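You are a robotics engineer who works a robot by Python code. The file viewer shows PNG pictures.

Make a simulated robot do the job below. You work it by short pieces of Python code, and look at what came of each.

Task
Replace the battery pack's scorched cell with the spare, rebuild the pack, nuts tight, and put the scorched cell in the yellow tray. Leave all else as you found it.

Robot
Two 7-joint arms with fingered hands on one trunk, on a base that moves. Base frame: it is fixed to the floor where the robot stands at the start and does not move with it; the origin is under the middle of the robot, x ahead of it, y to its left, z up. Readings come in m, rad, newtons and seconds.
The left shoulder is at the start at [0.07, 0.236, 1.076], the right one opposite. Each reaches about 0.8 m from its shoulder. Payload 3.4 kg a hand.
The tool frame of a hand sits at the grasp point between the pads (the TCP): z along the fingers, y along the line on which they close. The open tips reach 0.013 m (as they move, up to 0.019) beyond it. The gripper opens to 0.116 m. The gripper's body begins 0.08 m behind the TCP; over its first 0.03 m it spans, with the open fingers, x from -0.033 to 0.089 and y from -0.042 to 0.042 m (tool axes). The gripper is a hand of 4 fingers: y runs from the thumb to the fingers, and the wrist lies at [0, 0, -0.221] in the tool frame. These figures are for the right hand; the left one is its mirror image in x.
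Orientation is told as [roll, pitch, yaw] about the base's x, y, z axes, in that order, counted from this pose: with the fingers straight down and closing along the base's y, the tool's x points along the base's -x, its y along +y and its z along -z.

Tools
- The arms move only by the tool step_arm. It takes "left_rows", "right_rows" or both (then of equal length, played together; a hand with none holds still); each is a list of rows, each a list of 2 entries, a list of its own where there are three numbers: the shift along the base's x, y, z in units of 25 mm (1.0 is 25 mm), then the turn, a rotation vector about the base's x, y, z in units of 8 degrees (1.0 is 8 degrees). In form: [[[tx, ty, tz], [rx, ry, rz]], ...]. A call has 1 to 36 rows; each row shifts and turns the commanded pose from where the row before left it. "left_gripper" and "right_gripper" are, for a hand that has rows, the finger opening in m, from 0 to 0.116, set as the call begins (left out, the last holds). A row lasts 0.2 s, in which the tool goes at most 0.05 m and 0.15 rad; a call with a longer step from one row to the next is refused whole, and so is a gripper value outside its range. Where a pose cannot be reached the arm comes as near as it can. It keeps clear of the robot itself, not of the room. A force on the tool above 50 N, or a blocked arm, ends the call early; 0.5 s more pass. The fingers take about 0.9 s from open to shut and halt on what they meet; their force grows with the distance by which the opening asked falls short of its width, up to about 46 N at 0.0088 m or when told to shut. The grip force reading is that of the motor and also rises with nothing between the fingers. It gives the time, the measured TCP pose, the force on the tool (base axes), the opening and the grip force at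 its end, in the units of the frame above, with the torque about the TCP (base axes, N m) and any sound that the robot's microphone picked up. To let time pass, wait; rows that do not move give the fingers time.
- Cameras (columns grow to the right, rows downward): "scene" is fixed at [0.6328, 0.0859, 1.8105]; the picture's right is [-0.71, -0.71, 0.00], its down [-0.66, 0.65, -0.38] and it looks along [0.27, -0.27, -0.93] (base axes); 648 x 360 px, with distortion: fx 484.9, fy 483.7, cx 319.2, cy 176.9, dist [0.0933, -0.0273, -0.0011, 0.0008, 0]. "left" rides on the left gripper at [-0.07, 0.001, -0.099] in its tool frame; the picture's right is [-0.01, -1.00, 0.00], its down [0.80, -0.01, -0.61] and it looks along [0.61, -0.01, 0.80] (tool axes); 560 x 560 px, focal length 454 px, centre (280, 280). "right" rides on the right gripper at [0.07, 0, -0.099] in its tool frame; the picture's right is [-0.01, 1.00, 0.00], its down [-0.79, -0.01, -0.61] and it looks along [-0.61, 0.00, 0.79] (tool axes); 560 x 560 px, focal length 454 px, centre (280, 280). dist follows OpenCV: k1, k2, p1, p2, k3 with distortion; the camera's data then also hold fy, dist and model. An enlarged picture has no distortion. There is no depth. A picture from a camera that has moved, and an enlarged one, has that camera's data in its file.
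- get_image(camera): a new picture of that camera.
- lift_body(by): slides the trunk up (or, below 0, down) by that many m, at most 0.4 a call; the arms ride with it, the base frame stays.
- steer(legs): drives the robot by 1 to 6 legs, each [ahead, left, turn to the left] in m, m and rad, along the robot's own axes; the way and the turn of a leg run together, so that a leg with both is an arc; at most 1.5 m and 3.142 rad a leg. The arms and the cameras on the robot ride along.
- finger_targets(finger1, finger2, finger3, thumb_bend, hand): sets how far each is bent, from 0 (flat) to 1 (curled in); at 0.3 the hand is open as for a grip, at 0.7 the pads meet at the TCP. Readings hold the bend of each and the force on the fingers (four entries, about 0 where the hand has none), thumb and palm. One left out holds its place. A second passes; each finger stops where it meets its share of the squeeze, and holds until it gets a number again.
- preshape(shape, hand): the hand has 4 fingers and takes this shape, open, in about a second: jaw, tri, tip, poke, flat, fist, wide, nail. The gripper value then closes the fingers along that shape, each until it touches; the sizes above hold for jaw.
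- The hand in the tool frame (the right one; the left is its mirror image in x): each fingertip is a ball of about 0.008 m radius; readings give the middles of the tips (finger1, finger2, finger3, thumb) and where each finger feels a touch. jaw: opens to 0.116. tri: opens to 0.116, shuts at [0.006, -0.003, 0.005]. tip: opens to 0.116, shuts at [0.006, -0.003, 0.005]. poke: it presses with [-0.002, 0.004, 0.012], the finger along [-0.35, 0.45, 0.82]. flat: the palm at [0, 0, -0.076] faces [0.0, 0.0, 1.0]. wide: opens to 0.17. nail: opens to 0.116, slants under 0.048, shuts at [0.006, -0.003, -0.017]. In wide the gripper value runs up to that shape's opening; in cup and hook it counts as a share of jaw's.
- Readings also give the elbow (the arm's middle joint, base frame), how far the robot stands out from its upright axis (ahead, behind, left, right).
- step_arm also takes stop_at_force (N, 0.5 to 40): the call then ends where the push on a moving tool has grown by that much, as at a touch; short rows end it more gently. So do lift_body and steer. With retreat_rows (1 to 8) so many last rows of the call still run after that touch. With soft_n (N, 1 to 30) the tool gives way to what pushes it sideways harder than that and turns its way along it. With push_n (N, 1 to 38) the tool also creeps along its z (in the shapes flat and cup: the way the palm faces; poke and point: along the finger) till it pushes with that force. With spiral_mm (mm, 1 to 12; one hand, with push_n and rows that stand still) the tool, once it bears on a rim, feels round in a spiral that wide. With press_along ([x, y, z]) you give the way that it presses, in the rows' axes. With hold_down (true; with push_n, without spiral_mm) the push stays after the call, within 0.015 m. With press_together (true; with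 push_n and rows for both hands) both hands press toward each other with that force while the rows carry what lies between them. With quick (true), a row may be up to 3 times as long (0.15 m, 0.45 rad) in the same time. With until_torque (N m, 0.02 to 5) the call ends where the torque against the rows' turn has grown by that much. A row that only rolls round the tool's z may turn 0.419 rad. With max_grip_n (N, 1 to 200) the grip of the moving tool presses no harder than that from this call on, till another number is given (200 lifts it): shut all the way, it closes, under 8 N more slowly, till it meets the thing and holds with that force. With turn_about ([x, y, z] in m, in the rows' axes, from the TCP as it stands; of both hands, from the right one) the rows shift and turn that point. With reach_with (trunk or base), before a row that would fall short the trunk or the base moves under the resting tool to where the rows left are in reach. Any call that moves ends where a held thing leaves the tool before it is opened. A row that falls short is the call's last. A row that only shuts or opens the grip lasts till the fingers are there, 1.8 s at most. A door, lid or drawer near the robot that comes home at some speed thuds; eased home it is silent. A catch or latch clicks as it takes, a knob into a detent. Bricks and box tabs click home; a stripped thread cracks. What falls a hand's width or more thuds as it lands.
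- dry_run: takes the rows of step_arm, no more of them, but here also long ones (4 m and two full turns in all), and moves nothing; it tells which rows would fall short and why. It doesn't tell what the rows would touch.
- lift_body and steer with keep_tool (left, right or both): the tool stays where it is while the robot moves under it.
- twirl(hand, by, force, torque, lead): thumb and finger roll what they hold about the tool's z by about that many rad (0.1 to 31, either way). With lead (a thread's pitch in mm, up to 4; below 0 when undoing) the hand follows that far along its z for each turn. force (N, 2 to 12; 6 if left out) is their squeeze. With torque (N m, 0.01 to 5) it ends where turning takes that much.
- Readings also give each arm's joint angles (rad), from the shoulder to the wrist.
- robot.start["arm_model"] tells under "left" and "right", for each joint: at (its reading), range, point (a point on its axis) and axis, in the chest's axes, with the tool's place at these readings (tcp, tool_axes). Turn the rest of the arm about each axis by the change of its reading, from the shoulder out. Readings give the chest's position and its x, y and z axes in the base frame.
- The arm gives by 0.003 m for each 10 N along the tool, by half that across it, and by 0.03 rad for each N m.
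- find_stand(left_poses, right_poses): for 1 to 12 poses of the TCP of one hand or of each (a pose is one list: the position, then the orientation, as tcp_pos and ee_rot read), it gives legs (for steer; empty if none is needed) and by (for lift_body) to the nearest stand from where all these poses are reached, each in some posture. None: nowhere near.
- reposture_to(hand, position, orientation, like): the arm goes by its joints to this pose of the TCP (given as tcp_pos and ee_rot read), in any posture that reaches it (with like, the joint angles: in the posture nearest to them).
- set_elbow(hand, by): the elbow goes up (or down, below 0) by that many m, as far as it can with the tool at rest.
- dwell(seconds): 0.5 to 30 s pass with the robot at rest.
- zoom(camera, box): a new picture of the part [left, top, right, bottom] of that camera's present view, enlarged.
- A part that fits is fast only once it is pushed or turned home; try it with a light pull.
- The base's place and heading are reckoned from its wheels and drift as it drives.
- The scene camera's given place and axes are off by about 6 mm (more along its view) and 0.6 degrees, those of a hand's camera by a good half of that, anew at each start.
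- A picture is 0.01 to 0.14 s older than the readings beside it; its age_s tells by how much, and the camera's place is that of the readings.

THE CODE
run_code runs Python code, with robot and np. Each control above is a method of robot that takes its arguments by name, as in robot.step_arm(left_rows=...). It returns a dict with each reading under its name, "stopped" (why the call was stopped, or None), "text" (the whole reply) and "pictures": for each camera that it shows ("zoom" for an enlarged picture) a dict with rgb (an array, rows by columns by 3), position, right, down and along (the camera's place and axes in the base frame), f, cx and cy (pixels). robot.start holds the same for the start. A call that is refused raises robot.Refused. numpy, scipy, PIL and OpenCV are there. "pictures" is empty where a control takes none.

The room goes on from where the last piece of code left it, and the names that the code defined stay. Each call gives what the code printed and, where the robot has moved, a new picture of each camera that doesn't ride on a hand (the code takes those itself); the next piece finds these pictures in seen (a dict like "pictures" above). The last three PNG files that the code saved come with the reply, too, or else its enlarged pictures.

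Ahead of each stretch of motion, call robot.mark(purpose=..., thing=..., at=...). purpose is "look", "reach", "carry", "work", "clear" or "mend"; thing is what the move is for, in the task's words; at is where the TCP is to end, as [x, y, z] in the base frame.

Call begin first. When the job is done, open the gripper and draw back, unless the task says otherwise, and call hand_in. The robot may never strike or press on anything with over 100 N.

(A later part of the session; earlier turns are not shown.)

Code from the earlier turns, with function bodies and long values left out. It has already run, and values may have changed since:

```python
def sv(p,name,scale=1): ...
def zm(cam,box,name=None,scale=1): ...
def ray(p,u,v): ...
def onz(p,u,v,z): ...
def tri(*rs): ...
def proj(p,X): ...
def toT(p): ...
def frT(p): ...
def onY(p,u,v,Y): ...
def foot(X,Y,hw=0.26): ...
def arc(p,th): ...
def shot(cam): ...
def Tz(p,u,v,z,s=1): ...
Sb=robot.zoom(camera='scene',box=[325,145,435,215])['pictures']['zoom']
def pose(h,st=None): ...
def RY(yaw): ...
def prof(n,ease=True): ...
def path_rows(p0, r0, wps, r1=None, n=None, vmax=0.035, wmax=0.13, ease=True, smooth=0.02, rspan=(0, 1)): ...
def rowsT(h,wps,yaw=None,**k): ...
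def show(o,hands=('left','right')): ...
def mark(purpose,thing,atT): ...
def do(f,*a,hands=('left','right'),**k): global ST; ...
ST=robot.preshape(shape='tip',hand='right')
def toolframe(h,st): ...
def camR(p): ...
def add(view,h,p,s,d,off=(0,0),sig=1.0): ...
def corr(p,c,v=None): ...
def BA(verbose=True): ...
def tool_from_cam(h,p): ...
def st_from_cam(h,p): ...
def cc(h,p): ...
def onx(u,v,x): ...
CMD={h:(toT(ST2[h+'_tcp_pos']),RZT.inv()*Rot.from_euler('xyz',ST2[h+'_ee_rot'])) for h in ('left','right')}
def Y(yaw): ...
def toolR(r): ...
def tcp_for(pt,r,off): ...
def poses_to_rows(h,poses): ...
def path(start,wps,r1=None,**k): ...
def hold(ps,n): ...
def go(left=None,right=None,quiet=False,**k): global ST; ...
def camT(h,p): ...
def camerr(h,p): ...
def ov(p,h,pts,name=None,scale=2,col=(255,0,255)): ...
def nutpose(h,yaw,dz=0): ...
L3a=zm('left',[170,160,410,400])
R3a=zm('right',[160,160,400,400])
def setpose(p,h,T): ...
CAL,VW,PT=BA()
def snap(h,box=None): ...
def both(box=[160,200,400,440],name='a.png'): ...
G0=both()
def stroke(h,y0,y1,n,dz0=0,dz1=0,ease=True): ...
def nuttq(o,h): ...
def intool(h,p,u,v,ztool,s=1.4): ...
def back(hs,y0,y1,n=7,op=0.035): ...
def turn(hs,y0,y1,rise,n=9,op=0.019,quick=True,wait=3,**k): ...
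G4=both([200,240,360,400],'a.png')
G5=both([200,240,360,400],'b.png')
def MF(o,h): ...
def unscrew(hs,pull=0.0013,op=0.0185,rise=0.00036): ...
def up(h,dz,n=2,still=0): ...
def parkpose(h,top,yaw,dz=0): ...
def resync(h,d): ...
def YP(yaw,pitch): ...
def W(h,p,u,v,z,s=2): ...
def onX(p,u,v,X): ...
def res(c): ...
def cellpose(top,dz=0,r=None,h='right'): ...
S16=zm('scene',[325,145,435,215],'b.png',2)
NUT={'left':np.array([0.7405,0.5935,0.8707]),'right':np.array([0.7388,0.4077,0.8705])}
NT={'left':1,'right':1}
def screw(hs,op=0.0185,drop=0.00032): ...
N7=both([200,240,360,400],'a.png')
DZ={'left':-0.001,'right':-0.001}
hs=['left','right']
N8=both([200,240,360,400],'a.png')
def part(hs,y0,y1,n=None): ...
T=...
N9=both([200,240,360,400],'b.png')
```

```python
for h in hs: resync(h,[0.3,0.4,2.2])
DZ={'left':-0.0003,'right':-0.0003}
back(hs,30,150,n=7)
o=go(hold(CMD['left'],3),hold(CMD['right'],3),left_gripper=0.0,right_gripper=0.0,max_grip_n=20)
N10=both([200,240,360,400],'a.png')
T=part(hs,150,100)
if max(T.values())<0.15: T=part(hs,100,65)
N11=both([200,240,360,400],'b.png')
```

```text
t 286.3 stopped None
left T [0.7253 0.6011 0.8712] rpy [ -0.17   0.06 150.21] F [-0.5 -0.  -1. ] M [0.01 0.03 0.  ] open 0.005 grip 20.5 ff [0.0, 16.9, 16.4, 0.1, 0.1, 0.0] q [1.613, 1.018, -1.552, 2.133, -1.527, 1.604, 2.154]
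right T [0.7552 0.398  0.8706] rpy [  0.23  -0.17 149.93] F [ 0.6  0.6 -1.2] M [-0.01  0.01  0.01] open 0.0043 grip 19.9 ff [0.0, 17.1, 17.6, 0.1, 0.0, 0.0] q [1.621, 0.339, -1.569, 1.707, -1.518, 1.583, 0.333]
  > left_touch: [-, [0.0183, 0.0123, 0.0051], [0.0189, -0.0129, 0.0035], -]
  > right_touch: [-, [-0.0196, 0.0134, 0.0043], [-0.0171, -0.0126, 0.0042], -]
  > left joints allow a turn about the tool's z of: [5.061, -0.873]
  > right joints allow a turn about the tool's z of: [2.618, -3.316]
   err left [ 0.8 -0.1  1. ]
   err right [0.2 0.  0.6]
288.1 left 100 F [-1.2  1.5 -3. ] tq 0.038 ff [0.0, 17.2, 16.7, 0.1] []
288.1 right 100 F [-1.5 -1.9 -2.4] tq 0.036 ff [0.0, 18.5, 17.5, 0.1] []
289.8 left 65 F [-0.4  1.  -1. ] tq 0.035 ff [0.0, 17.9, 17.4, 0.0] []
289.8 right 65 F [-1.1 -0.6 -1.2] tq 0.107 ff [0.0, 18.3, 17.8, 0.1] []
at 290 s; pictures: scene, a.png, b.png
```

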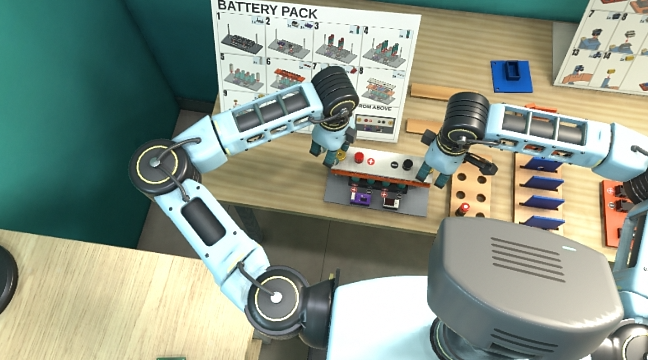

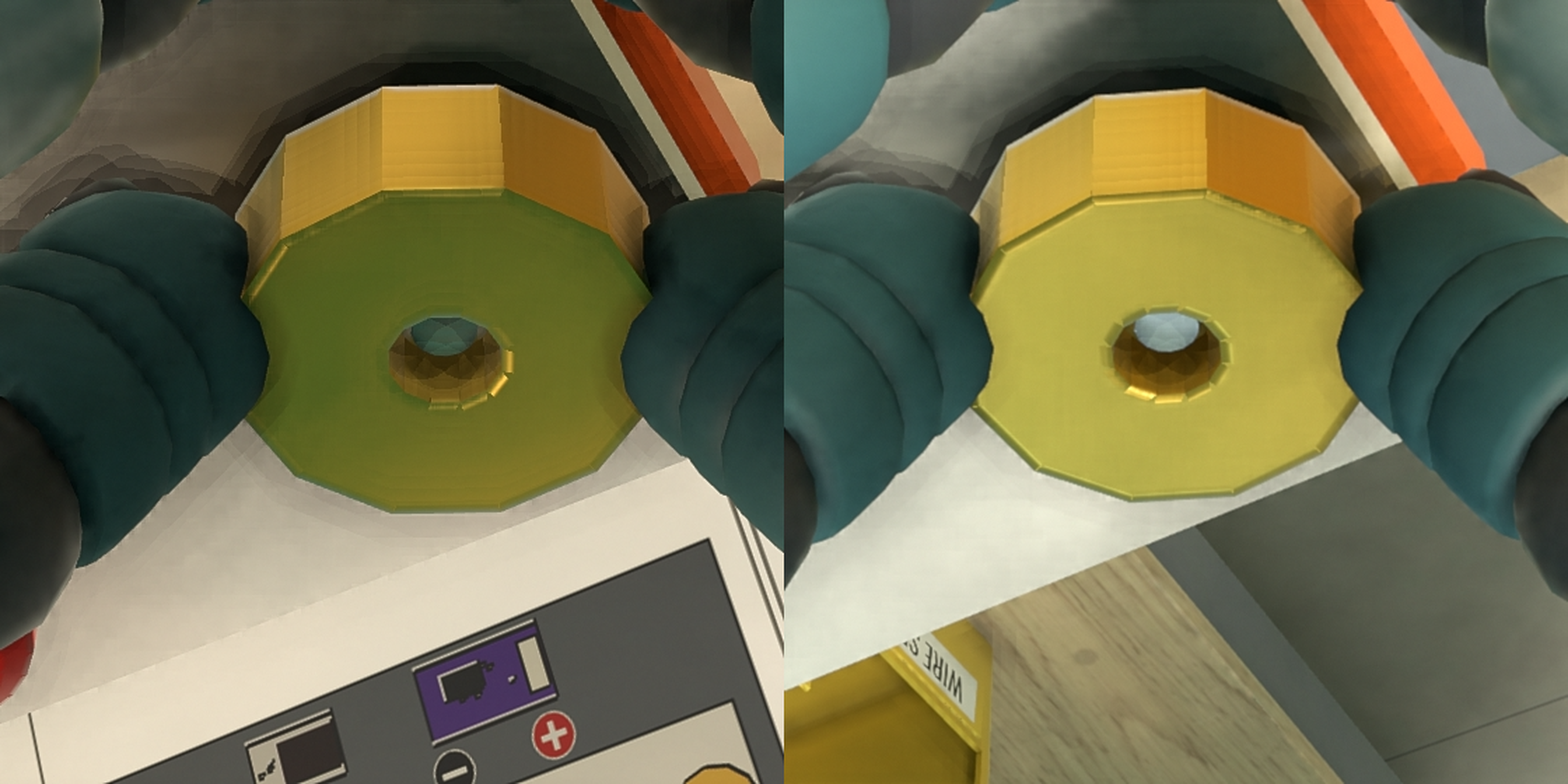

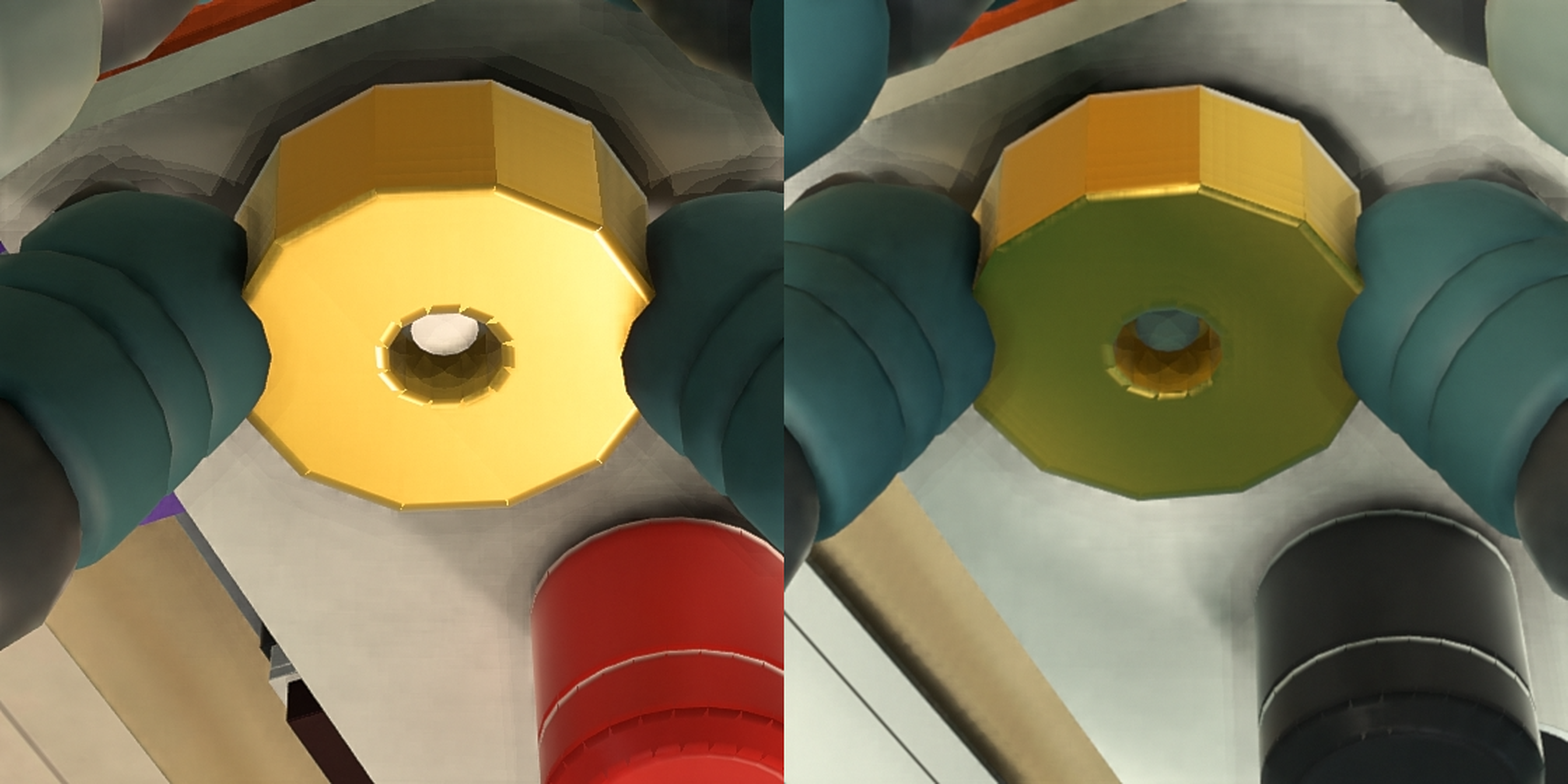

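```python
T=part(hs,65,30)
rs=[robot.get_image(camera='left') for i in range(3)]
print(rs[0].keys()); print([r_.get('left_moment') for r_ in rs])
rs=[robot.dry_run(left_rows=[[[0,0,0],[0,0,0]]]) for i in range(2)]
print(rs[0].keys())
N12=both([200,240,360,400],'b.png')
```

```text
291.4 left 30 F [-0.4  3.  -0.7] tq 0.133 ff [0.1, 19.7, 16.7, 0.0] []
291.4 right 30 F [ 0.7 -2.3 -0.9] tq 0.165 ff [0.0, 17.8, 19.6, 0.0] []
dict_keys(['stopped', 'text', 'taken', 'pictures'])
[None, None, None]
dict_keys(['stopped', 'text', 'every row is in reach', 'left fingertips at the last pose, as now bent (base frame)', 'pictures'])
at 291 s; pictures: scene, b.png
```

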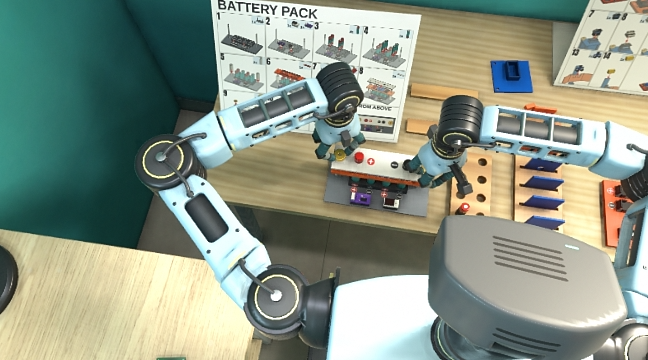

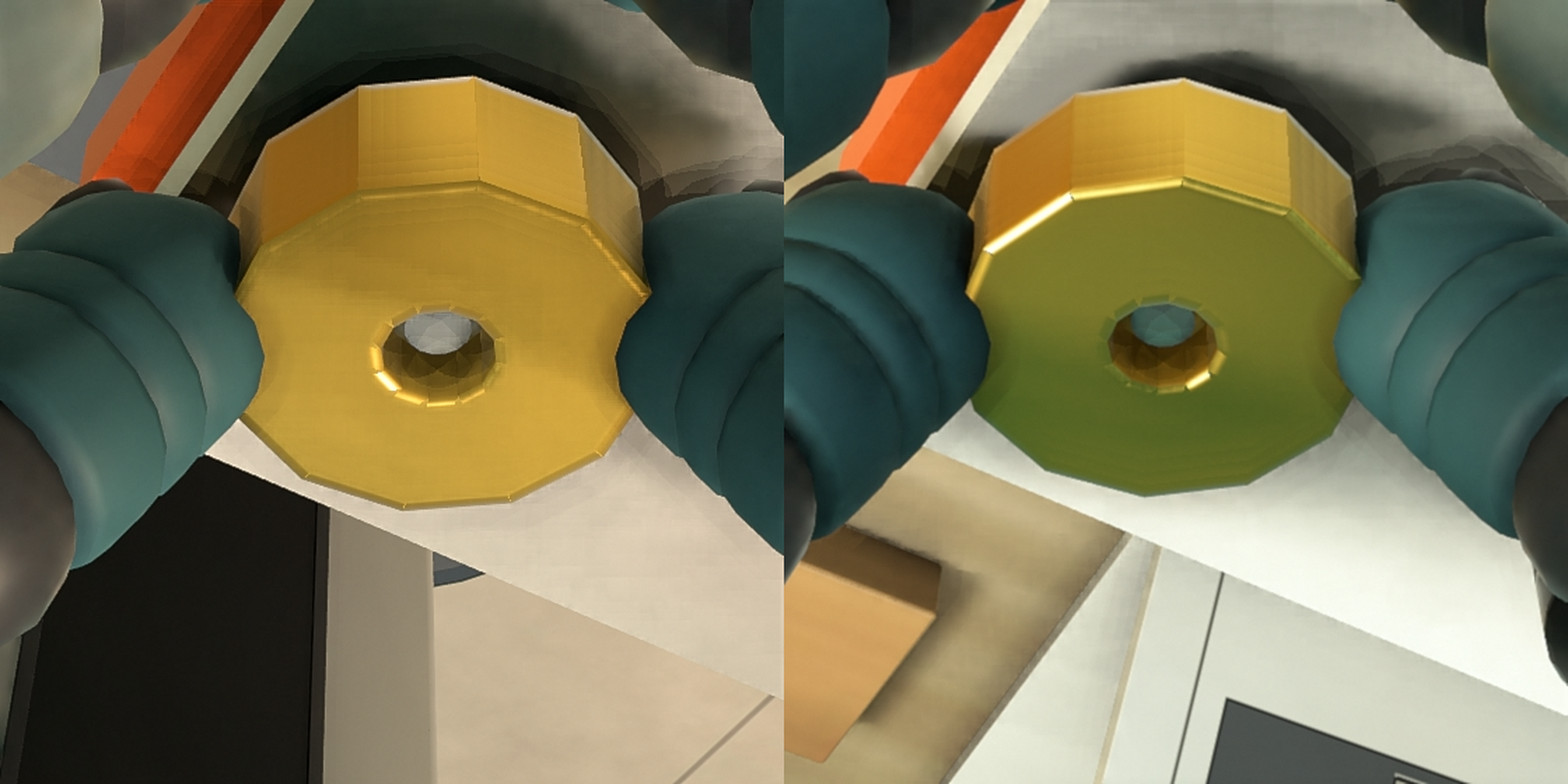

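```python
back(hs,30,96,n=5)
o=go(hold(CMD['left'],3),hold(CMD['right'],3),left_gripper=0.0,right_gripper=0.0,max_grip_n=24,quiet=True)
N13=both([200,240,360,400],'a.png')
T=part(hs,96,72)
if max(T.values())<0.22: T=part(hs,72,58)
N14=both([200,240,360,400],'b.png')
```

```text
299.5 left 72 F [ 2.2  1.  -3.1] tq 0.236 ff [0.1, 21.6, 23.9, 0.1] []
299.5 right 72 F [-2.6 -0.1 -4.5] tq 0.234 ff [0.0, 24.9, 22.6, 0.1] []
at 300 s; pictures: scene, a.png, b.png
```

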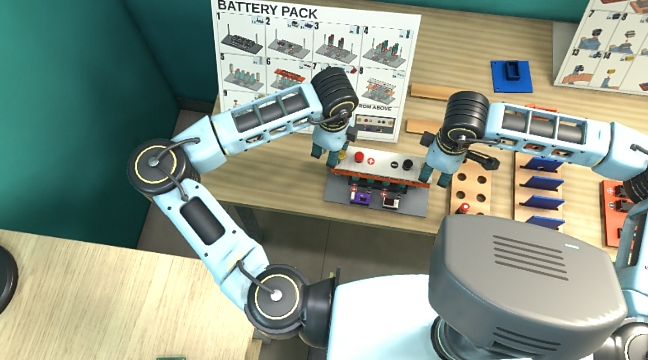

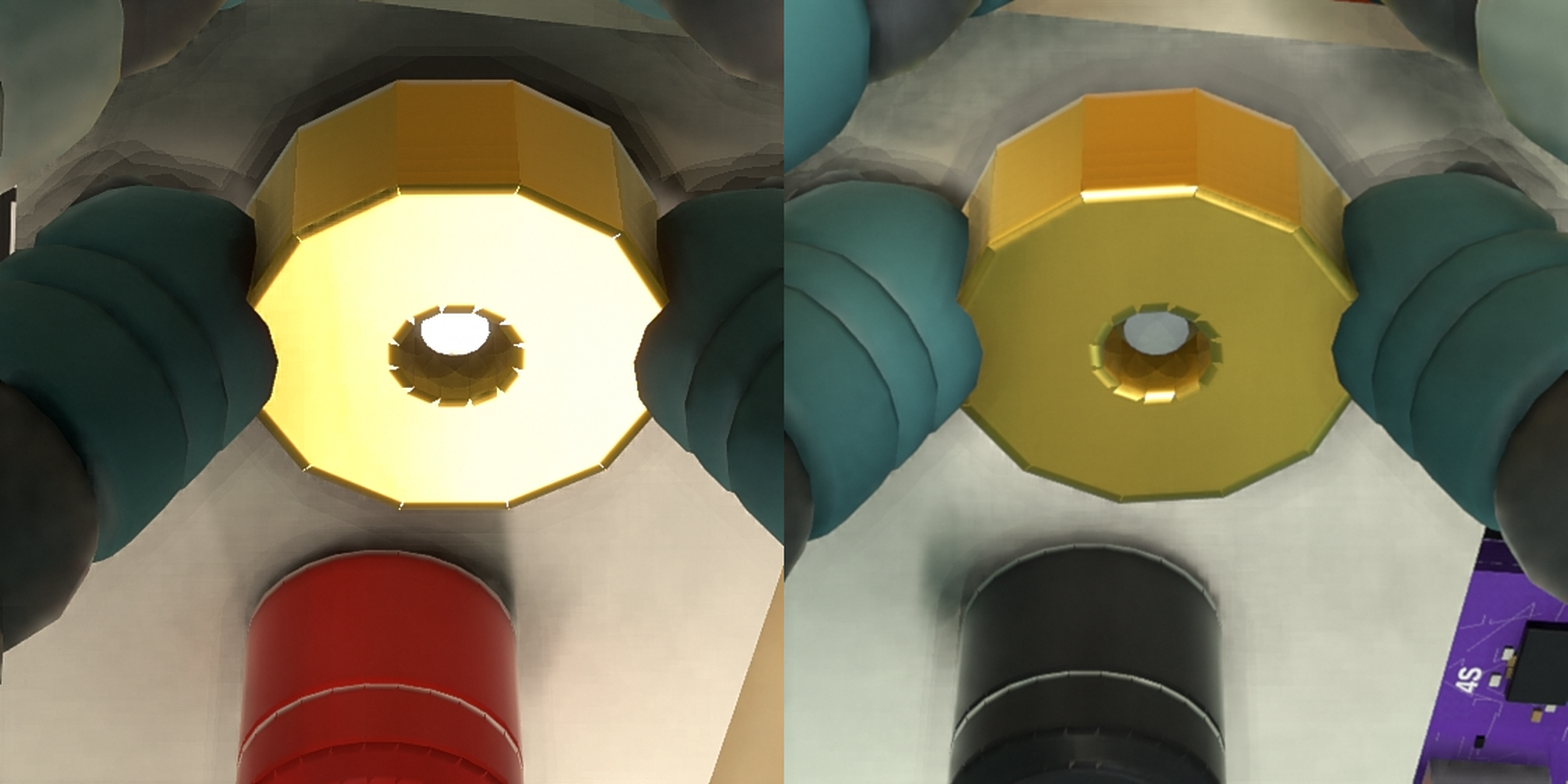

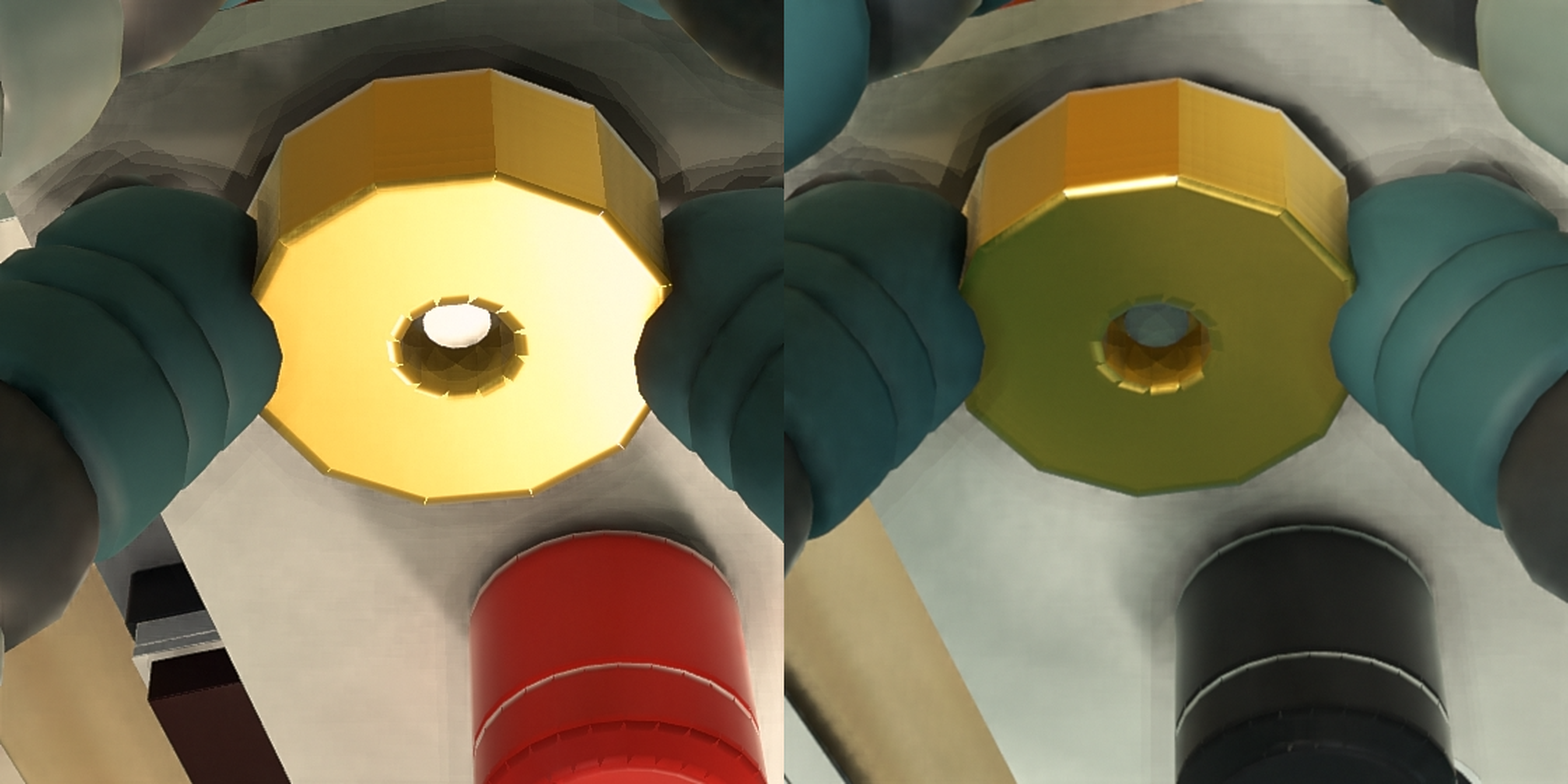

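```python
from scipy.ndimage import map_coordinates, gaussian_filter
from scipy.optimize import minimize
def fitnut(h,p,u0,v0,ve):
    # u0,v0: nut centre, ve: rod's lower edge (784 px scale)
    t,R=tool_from_cam(h,p); q=cc(h,p); sg=1 if h=='left' else -1
    img=gaussian_filter(p['rgb'].astype(float),(0.9,0.9,0))
    def pr(X):
        d=(X@R.T+t)-q['position']; z=d@q['along']; return np.c_[q['cx']+q['f']*(d@q['right'])/z-.5,q['cy']+q['f']*(d@q['down'])/z-.5]
    def grad(A,B):
        a,b=pr(A),pr(B); n=(b-a)/np.linalg.norm(b-a,axis=1)[:,None]
        f=lambda w:np.stack([map_coordinates(img[...,c],[w[:,1],w[:,0]],order=1,mode='nearest') for c in range(3)],1)
        return np.linalg.norm(f(a+0.8*n)-f(a-0.8*n),axis=1)
    c0=intool(h,p,u0,v0,0.0)
    def poly(x,y,th,Rf,angs,z):
        k=np.round((angs-th)/(np.pi/6))*(np.pi/6)+th; rr=Rf/np.cos(angs-k)
        A=np.c_[x+sg*rr*np.cos(angs),y+rr*np.sin(angs),np.full(len(angs),z)]
        return A,A+np.c_[sg*np.cos(k),np.sin(k),0*k]*1e-4
    far=np.radians(np.linspace(-55,55,80)); near=far+np.pi
    def sc(w):
        x,y,th,Rf=w[0]/1e3,w[1]/1e3,np.radians(w[2]*5),w[3]/1e3
        return -(np.sqrt(grad(*poly(x,y,th,Rf,far,0))).mean()+np.sqrt(grad(*poly(x,y,th,Rf,near,0.0102))).mean())
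    best=min((minimize(sc,[c0[0]*1e3,c0[1]*1e3,th,Rf],method='Nelder-Mead',options=dict(initial_simplex=np.array([c0[0]*1e3,c0[1]*1e3,th,Rf])+np.vstack([np.zeros(4),np.eye(4)*0.15]))) for th in (0,1.5,3,4.5) for Rf in (12.6,12.9,13.2)),key=lambda s:s.fun)
    x,y=best.x[:2]/1e3
    ang=np.radians(np.linspace(-70,70,40))
    def sc2(w):
        A=np.c_[x+sg*0.002*np.cos(ang),y+w[1]/1e3+0.002*np.sin(ang),np.full(40,w[0]/1e3)]
        return -grad(A,A+np.c_[sg*np.cos(ang),np.sin(ang),0*ang]*1e-4).mean()
    b2=min((minimize(sc2,[d,0],method='Nelder-Mead',options=dict(initial_simplex=np.array([d,0])+np.vstack([np.zeros(2),np.eye(2)*0.1]))) for d in np.arange(1.2,3.4,0.25)),key=lambda s:s.fun)
    return 'R %.2f phase %.1f depth %.2f lat %.2f'%(best.x[3],(best.x[2]*5)%30,b2.x[0],b2.x[1])
for nm,G,a,b in (('G0 start',G0,(420,361),(386,369)),('G4 1 stroke',G4,(453,359),(368,372)),('G5 2 strokes',G5,(428,361),(372,353)),('N8 s11',N8,(441,343),(387,332)),('N9 s12',N9,(441,341),(384,331)),('N11',N11,(446,357),(383,351)),('N12',N12,(438,356),(379,345)),('N13',N13,(456,356),(372,354)),('N14 now',N14,(457,347),(373,345))):
    print(nm,'|',fitnut('left',G[0],*a,0),'|',fitnut('right',G[1],*b,0))
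```

```text
G0 start | R 12.57 phase 15.9 depth 2.21 lat 0.01 | R 12.54 phase 14.4 depth 2.19 lat -0.02
G4 1 stroke | R 12.68 phase 27.0 depth 2.50 lat 0.01 | R 12.55 phase 10.8 depth -1.61 lat 1.06
G5 2 strokes | R 12.71 phase 5.9 depth 2.84 lat -0.03 | R 12.54 phase 26.1 depth 2.78 lat 0.00
N8 s11 | R 12.43 phase 29.3 depth 3.11 lat -0.04 | R 12.21 phase 5.2 depth 2.94 lat -0.00
N9 s12 | R 12.47 phase 28.7 depth 2.72 lat -0.00 | R 12.23 phase 4.4 depth -1.04 lat 1.55
N11 | R 12.35 phase 26.8 depth 2.05 lat 0.10 | R 12.52 phase 5.9 depth 2.32 lat -0.00
N12 | R 12.66 phase 24.1 depth 2.35 lat -0.00 | R 12.51 phase 9.0 depth 2.28 lat -0.02
N13 | R 12.41 phase 29.6 depth 1.93 lat 0.07 | R 12.60 phase 3.8 depth 2.25 lat 0.00
N14 now | R 12.35 phase 23.3 depth 1.92 lat 0.11 | R 12.54 phase 8.7 depth 2.23 lat -0.02
at 300 s; pictures: none, as the robot has not moved
```

```python
def fitnut2(h,p,u0,v0,ph0,Rf=0.01255,zt=0.0,draw=False,kh=0.0102,span=45):
    t,R=tool_from_cam(h,p); q=cc(h,p); sg=1 if h=='left' else -1
    img=gaussian_filter(p['rgb'].astype(float),(0.8,0.8,0))
    def pr(X):
        d=(X@R.T+t)-q['position']; z=d@q['along']; return np.c_[q['cx']+q['f']*(d@q['right'])/z-.5,q['cy']+q['f']*(d@q['down'])/z-.5]
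    def grad(A,B):
        a,b=pr(A),pr(B); n=(b-a)/np.linalg.norm(b-a,axis=1)[:,None]
        f=lambda w:np.stack([map_coordinates(img[...,c],[w[:,1],w[:,0]],order=1,mode='nearest') for c in range(3)],1)
        a1,a2=f(a+0.8*n),f(a-0.8*n)
        return a1-a2,a
    c0=intool(h,p,u0,v0,zt)
    def poly(x,y,th,angs,z):
        k=np.round((angs-th)/(np.pi/6))*(np.pi/6)+th; rr=Rf/np.cos(angs-k)
        A=np.c_[x+sg*rr*np.cos(angs),y+rr*np.sin(angs),np.full(len(angs),z)]
        return A,A+np.c_[sg*np.cos(k),np.sin(k),0*k]*1e-4
    far=np.radians(np.linspace(-span,span,80)); near=far+np.pi
    def sc(w):
        x,y,th,z=w[0]/1e3,w[1]/1e3,np.radians(w[2]*5),w[3]/1e3
        g1=grad(*poly(x,y,th,far,z))[0]; g2=grad(*poly(x,y,th,near,z+kh))[0]
        return -(np.sqrt(np.clip(g1[:,2],0,None)).mean()+np.sqrt(np.clip(-g2[:,0]-g2[:,1],0,None)/2).mean())
    c=[]
    for z in (-2,-1,0,1,2):
        c1=intool(h,p,u0,v0,zt+z/1e3); w0=np.array([c1[0]*1e3,c1[1]*1e3,ph0/5,zt*1e3+z])
        c.append(minimize(sc,w0,method='Nelder-Mead',options=dict(initial_simplex=w0+np.vstack([np.zeros(4),np.eye(4)*0.12]))))
    best=min(c,key=lambda s:s.fun); x,y=best.x[:2]/1e3; z=best.x[3]/1e3
    ang=np.radians(np.linspace(-75,75,40))
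    def rod(w):
        A=np.c_[x+sg*0.002*np.cos(ang),y+w[1]/1e3+0.002*np.sin(ang),np.full(40,z+w[0]/1e3)]
        return grad(A,A+np.c_[sg*np.cos(ang),np.sin(ang),0*ang]*1e-4)
    b2=min((minimize(lambda w:rod(w)[0][:,2].mean(),[d,0],method='Nelder-Mead',options=dict(initial_simplex=np.array([d,0])+np.vstack([np.zeros(2),np.eye(2)*0.1]))) for d in np.arange(1.8,3.3,0.25)),key=lambda s:s.fun)
    return 'z %.2f phase %.1f depth %.3f lat %.2f'%(best.x[3],(best.x[2]*5)%30,b2.x[0],b2.x[1])
for nm,G,a,b,pa,pb in (('G0 start',G0,(420,361),(386,369),16,14.4),('G4 1 stroke',G4,(453,359),(368,372),27,11),('G5 2 strokes',G5,(428,361),(372,353),6,26),('N7 s11',N7,(436,333),(379,317),0,7),('N8 s11',N8,(441,343),(387,332),29,5),('N9 s12',N9,(441,341),(384,331),29,4),('N10 s12',N10,(449,359),(383,354),29,4),('N11 +84',N11,(446,357),(383,351),27,6),('N12 +114',N12,(438,356),(379,345),24,9),('N13 +114',N13,(456,356),(372,354),29.6,4),('N14 now',N14,(457,347),(373,345),23,9)):
    print(nm,'|',fitnut2('left',G[0],*a,pa),'|',fitnut2('right',G[1],*b,pb))
print('L3',fitnut2('left',L3a,557.5*0.7,472*0.7,15,zt=0.025),'|',fitnut2('right',R3a,570*0.7,486*0.7,15,zt=0.025))
```

```text
G0 start | z 0.04 phase 15.9 depth 2.196 lat 0.01 | z 0.17 phase 14.4 depth 2.169 lat -0.01
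G4 1 stroke | z -0.76 phase 27.0 depth 2.521 lat 0.00 | z 0.02 phase 10.9 depth 2.499 lat -0.02
G5 2 strokes | z -0.94 phase 5.7 depth 2.854 lat -0.01 | z 0.17 phase 26.0 depth 2.754 lat 0.01
N7 s11 | z 1.73 phase 29.8 depth 3.015 lat 0.00 | z 2.81 phase 4.9 depth 2.858 lat -0.01
N8 s11 | z 0.86 phase 29.3 depth 2.998 lat 0.09 | z 2.46 phase 5.1 depth 2.829 lat 0.01
N9 s12 | z 0.59 phase 28.6 depth 2.682 lat -0.00 | z 2.27 phase 4.3 depth 2.536 lat -0.02
N10 s12 | z -0.73 phase 28.6 depth 2.698 lat -0.01 | z 0.16 phase 4.1 depth 2.480 lat 0.02
N11 +84 | z -0.44 phase 26.7 depth 2.406 lat -0.01 | z 0.23 phase 6.1 depth 2.303 lat -0.01
N12 +114 | z -0.61 phase 24.1 depth 2.368 lat -0.00 | z 0.32 phase 9.0 depth 2.258 lat -0.03
N13 +114 | z -1.00 phase 29.8 depth 2.337 lat 0.02 | z -0.26 phase 3.9 depth 2.244 lat 0.01
N14 now | z -0.46 phase 23.2 depth 2.276 lat -0.00 | z 0.15 phase 8.6 depth 2.214 lat -0.02
L3 z 25.41 phase 15.8 depth 2.180 lat -0.00 | z 25.54 phase 14.1 depth 2.143 lat -0.04
at 300 s; pictures: none, as the robot has not moved
```

```python
o=go(stroke('left',72,59,2,DZ['left'],DZ['left'],ease=False),stroke('right',72,63,2,DZ['right'],DZ['right'],ease=False))
print([nuttq(o,h) for h in hs])
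N15=both([200,240,360,400],'a.png')
```

```text
t 303.2 stopped None
left T [0.7511 0.6085 0.8711] rpy [ 0.06  0.11 59.74] F [ 0.3 -0.8 -1.2] M [ 0.   -0.01  0.15] open 0.0068 grip 24.4 ff [0.1, 22.6, 22.6, 0.0, 0.0, 0.1] q [1.559, 0.983, -1.513, 2.023, -1.557, 1.616, 0.501]
right T [0.7293 0.3926 0.871 ] rpy [-0.06 -0.06 63.87] F [-3.   0.6 -3.6] M [-0.01  0.05  0.29] open 0.0048 grip 23.9 ff [0.0, 25.2, 22.6, 0.0, 0.0, 0.1] q [1.641, 0.386, -1.599, 1.836, -1.513, 1.552, 1.92]
  > left_touch: [-, [0.0178, 0.0108, 0.0046], [0.018, -0.0141, 0.0043], -]
  > right_touch: [-, [-0.0191, 0.0117, 0.005], [-0.0176, -0.0126, 0.0044], -]
  > left joints allow a turn about the tool's z of: [3.491, -2.443]
  > right joints allow a turn about the tool's z of: [1.047, -4.887]
   err left [0.3 0.5 0.9]
   err right [-0.6  2.   1. ]
[0.138, 0.234]
at 304 s; pictures: scene, a.png
```

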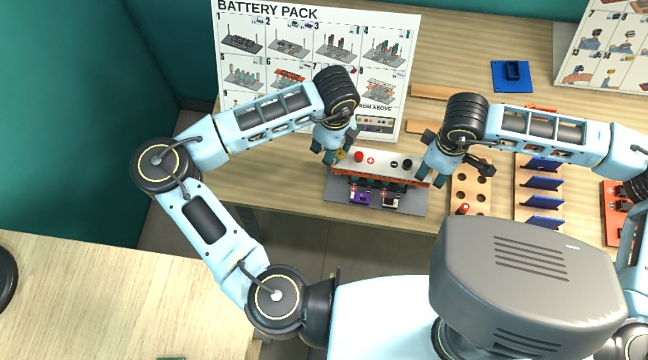

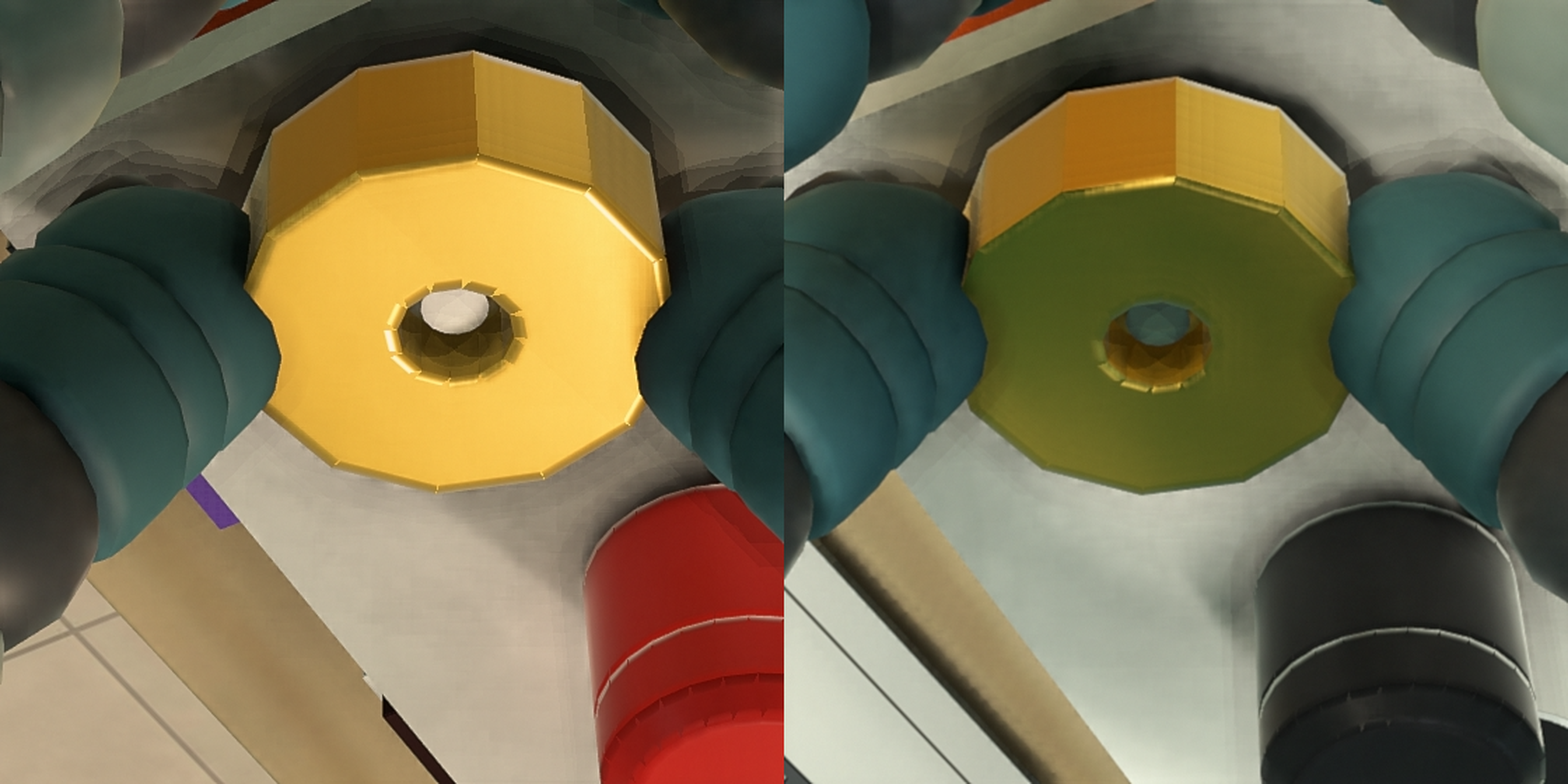

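```python
print(fitnut2('left',N15[0],455,334,19),'|',fitnut2('right',N15[1],372,343,9))
print([l for l in o['text'].split('\n') if not l.startswith(('left','right'))])
o=go(left=stroke('left',59,47,2,DZ['left'],DZ['left'],ease=False))
print([nuttq(o,h) for h in hs])
N16=both([200,240,360,400],'a.png')
```

```text
z -0.50 phase 19.6 depth 2.268 lat -0.01 | z 0.58 phase 9.5 depth 2.150 lat -0.01
['clock: 303.2', 'trunk travel left (down, up): [-0.583, 0.357]', 'robot x, y, heading: [0.5151, -0.0295, -0.927]', 'stands out: [0.484, 0.263, 0.512, 0.365]', 'chest position: [0.5192, -0.0301, 1.0791]', 'chest axes: [[0.5992, -0.8006, -0.003], [0.8006, 0.5992, -0.0006], [0.0023, -0.0021, 1.0]]']
t 307.0 stopped None
left T [0.7538 0.604  0.8707] rpy [-0.4   0.   47.54] F [ 0.6 -4.4 -0.7] M [-0.01 -0.03  0.2 ] open 0.0065 grip 23.9 ff [0.1, 20.7, 22.3, 0.0, 0.0, 0.1] q [1.553, 0.97, -1.506, 2.012, -1.562, 1.614, 0.29]
  > left_touch: [-, [0.0177, 0.0102, 0.0036], [0.0183, -0.0144, 0.0041], -]
  > right_touch: [-, [-0.0188, 0.0115, 0.0048], [-0.0178, -0.0131, 0.0037], -]
  > left joints allow a turn about the tool's z of: [3.142, -2.618]
   err left [-0.1 -1.6  0.5]
[0.134, 0.113]
at 308 s; pictures: scene, a.png
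```

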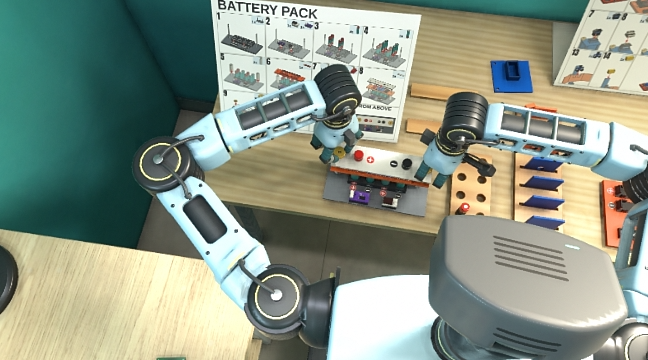

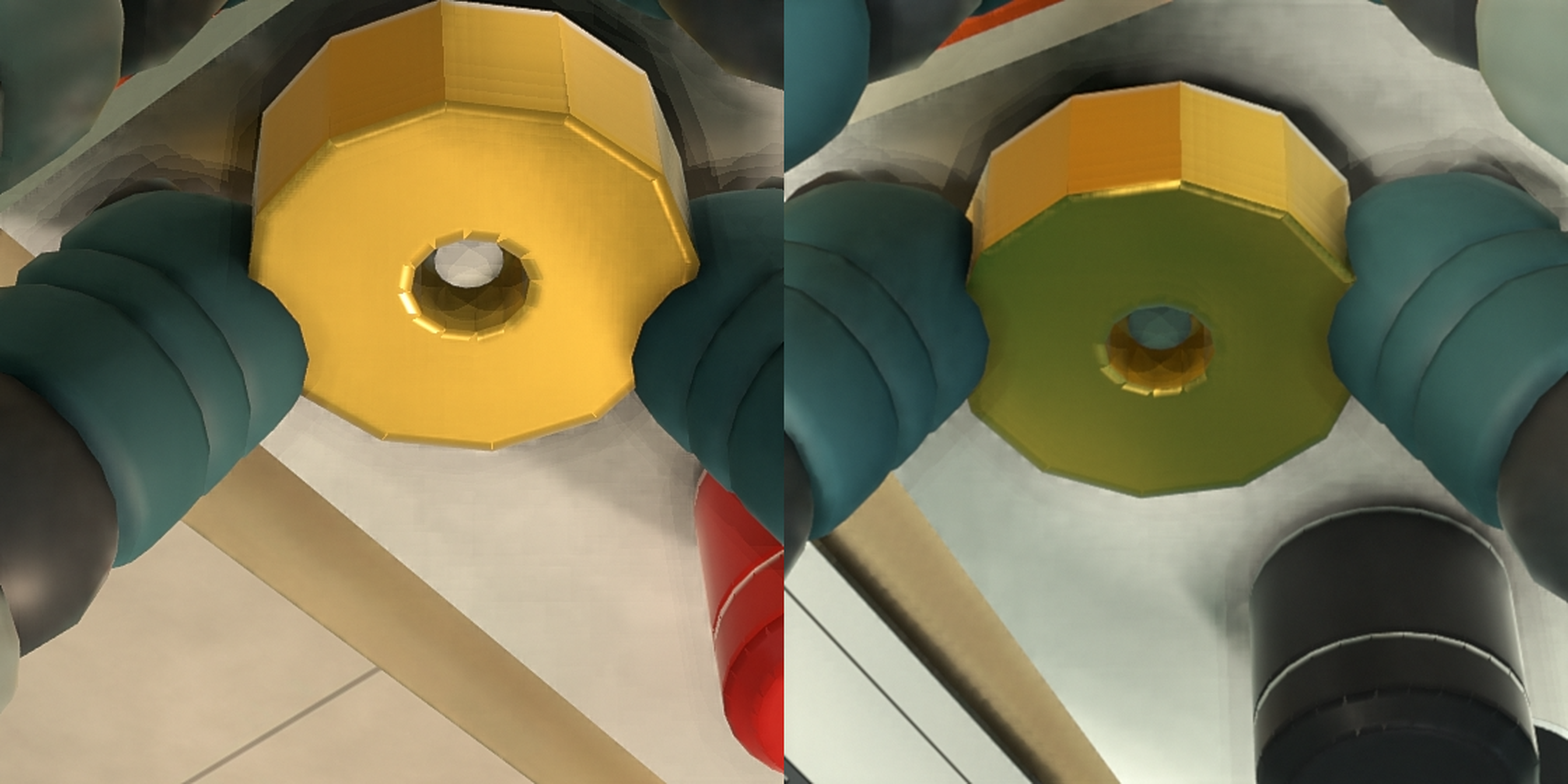

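```python
print(fitnut2('left',N16[0],470,285,9))
n=W('left',N16[0],470,285,0.8707,1.4); print(n,NUT['left'])
n+=np.array([0,-0.0007,0])
mark('mend','left nut',nutpose('left',100)[0])
old=NUT['left'].copy(); P=hold(CMD['left'],2)
ts=prof(7)[1:]
for s in ts:
    NUT['left']=old+(n-old)*min(1,s*2); P.append(nutpose('left',47+(99-47)*s,-0.0003))
o=go(P,left_gripper=0.038)
N17=both([200,240,360,400],'a.png'); S17=zm('scene',[325,145,435,215],'b.png',2)
```

```text
z -0.79 phase 7.6 depth 2.308 lat -0.01
[0.7466 0.595  0.8707] [0.741  0.5917 0.8707]
Traceback (most recent call last):
  File "code74", line 10, in <module>
    o=go(P,left_gripper=0.038)
  File "code17", line 26, in go
    o=robot.step_arm(**k); ST=o; LOG.append(o)
Refused: row 5 steps farther than a row can; nothing moved
at 308 s; pictures: scene
```

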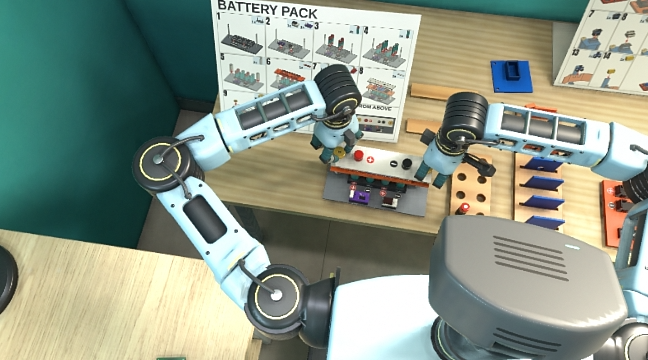

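```python
n=np.array([0.746,0.593,0.8707]); P=hold(CMD['left'],2)
for s in prof(8)[1:]:
    NUT['left']=old+(n-old)*min(1,s*2); P.append(nutpose('left',47+(100-47)*s,-0.0003))
o=go(P,left_gripper=0.038)
N17=both([200,240,360,400],'a.png'); S17=zm('scene',[325,145,435,215],'b.png',2)
```

```text
t 312.8 stopped None
left T [0.7418 0.6109 0.8722] rpy [ -0.11  -0.17 100.37] F [ 1.6 -1.4 -0.1] M [ 0.02 -0.01 -0.03] open 0.0381 grip 0.1 ff [0.1, 0.0, 1.3, 0.0, 0.0, 0.1] q [1.593, 1.014, -1.534, 2.065, -1.541, 1.613, 1.22]
  > left_touch: [-, -, [0.0152, -0.0219, 0.0045], -]
  > left joints allow a turn about the tool's z of: [4.189, -1.745]
   err left [-0.9 -0.8  2. ]
at 313 s; pictures: scene, a.png, b.png
```

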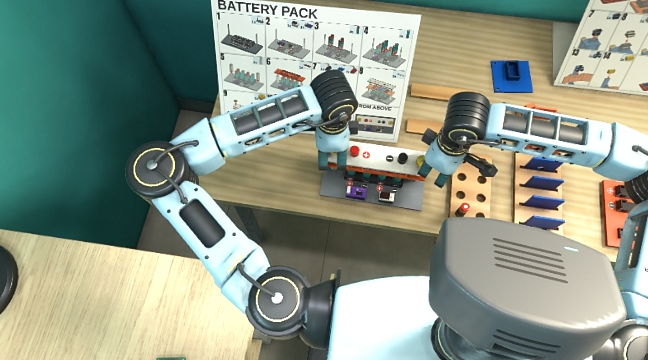

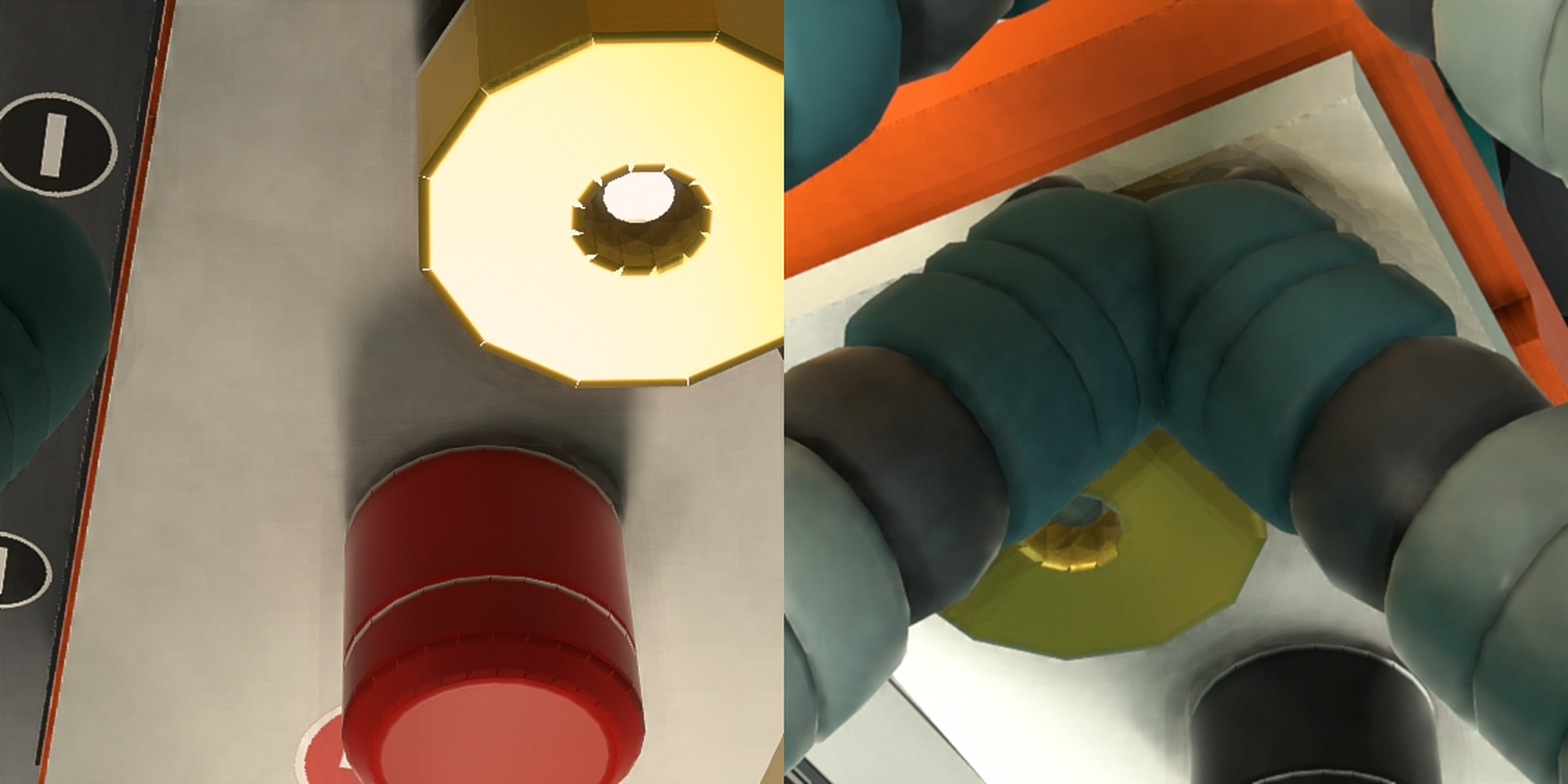

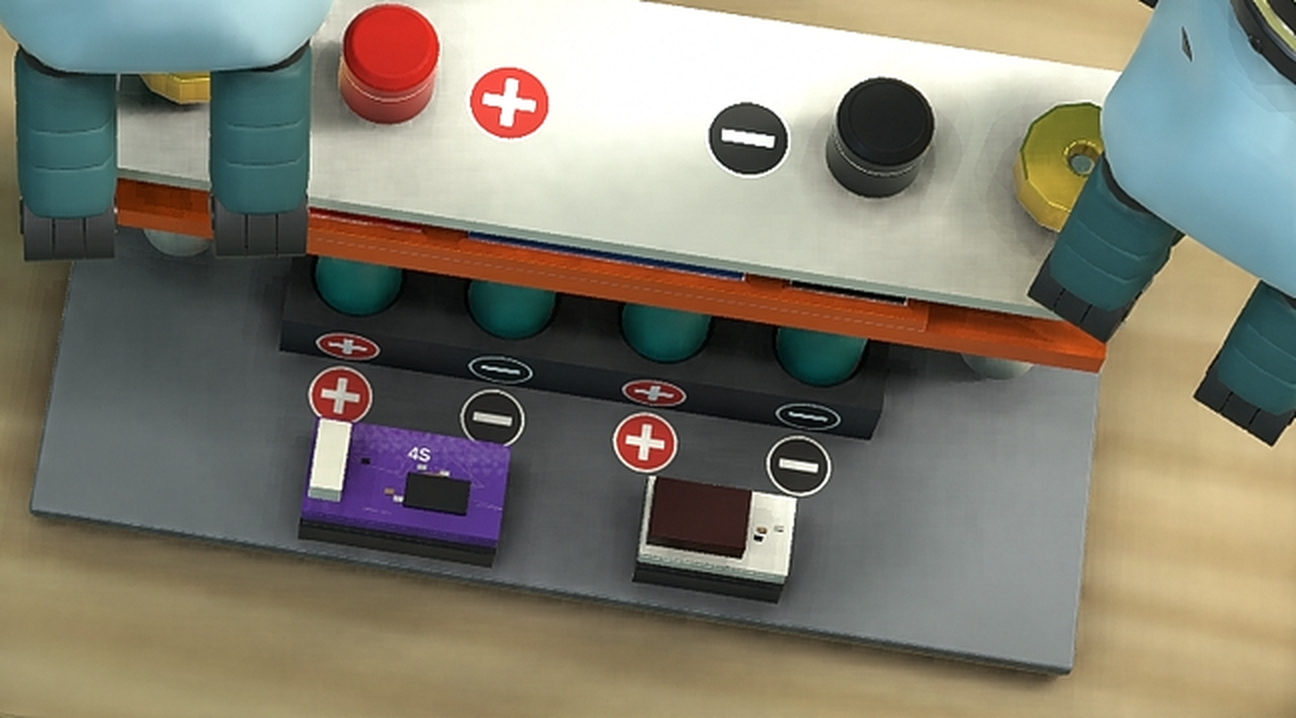

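```python
pl=W('scene',S17,510,102,0.856); mi=W('scene',S17,749,139,0.856)
pl0=W('scene',S16,556,171,0.856); mi0=W('scene',S16,798,204,0.856)
a=W('scene',S17,30,511,0.7703); b=W('scene',S17,1071,669,0.7703); a0=W('scene',Sb,75,578,0.7703); 
print(pl,mi,pl0,mi0,a,b,a0,PT['base_fr'])
ang=np.degrees(np.arctan2(-(a-b)[0],(a-b)[1])); print('pack yaw',ang,np.degrees(np.arctan2(-(a0-PT['base_fr'])[0],(a0-PT['base_fr'])[1])))
print('left nut',W('left',N17[0],643,220,0.8707,1.4),'right nut',W('right',N17[1],1070-784,532,0.8705,1.4))
print(ST['right_finger forces'],ST['right_wrist_force'],ST['right_opening'])
```

```text
[0.755  0.5361 0.856 ] [0.7538 0.486  0.856 ] [0.7407 0.5249 0.856 ] [0.7406 0.4746 0.856 ] [0.6813 0.6271 0.7703] [0.6784 0.3979 0.7703] [0.6673 0.615  0.7703] [0.6644 0.3863 0.7704]
pack yaw -0.7289683912253295 -0.7151619636536831
left nut [0.7553 0.6058 0.8707] right nut [0.7511 0.4181 0.8705]
[0.0, 0.0, 0.1, 0.0, 0.1, 0.0] [-4.4, -1.3, 0.3] 0.0003
at 313 s; pictures: none, as the robot has not moved
```

```python
HG=np.array([0.7531,0.4725,0.8380])
mark('mend','battery pack',HG)
p0=CMD['right'][0]
PR=path(CMD['right'],[p0+[-0.001,-0.001,0.026],[HG[0],HG[1],0.896],HG+[0,0,0.03]],Y(89.3),n=9,smooth=0.015,rspan=(0.15,0.9))
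o=go(right=PR,right_gripper=0.074)
R20=snap('right'); sv(R20,'a.png',2)
```

```text
t 315.2 stopped None
right T [0.7539 0.4759 0.8678] rpy [ 0.06 -0.17 89.25] F [-0.2 -0.4  0.8] M [0.02 0.01 0.  ] open 0.0736 grip 0.0 ff [0.1, 0.0, 0.0, 0.1, 0.0, 0.1] q [1.641, 0.072, -1.593, 1.47, -1.503, 1.555, 1.421]
  > right joints allow a turn about the tool's z of: [1.571, -4.363]
   err right [ 0.8  3.4 -0.2]
at 315 s; pictures: scene, a.png
```

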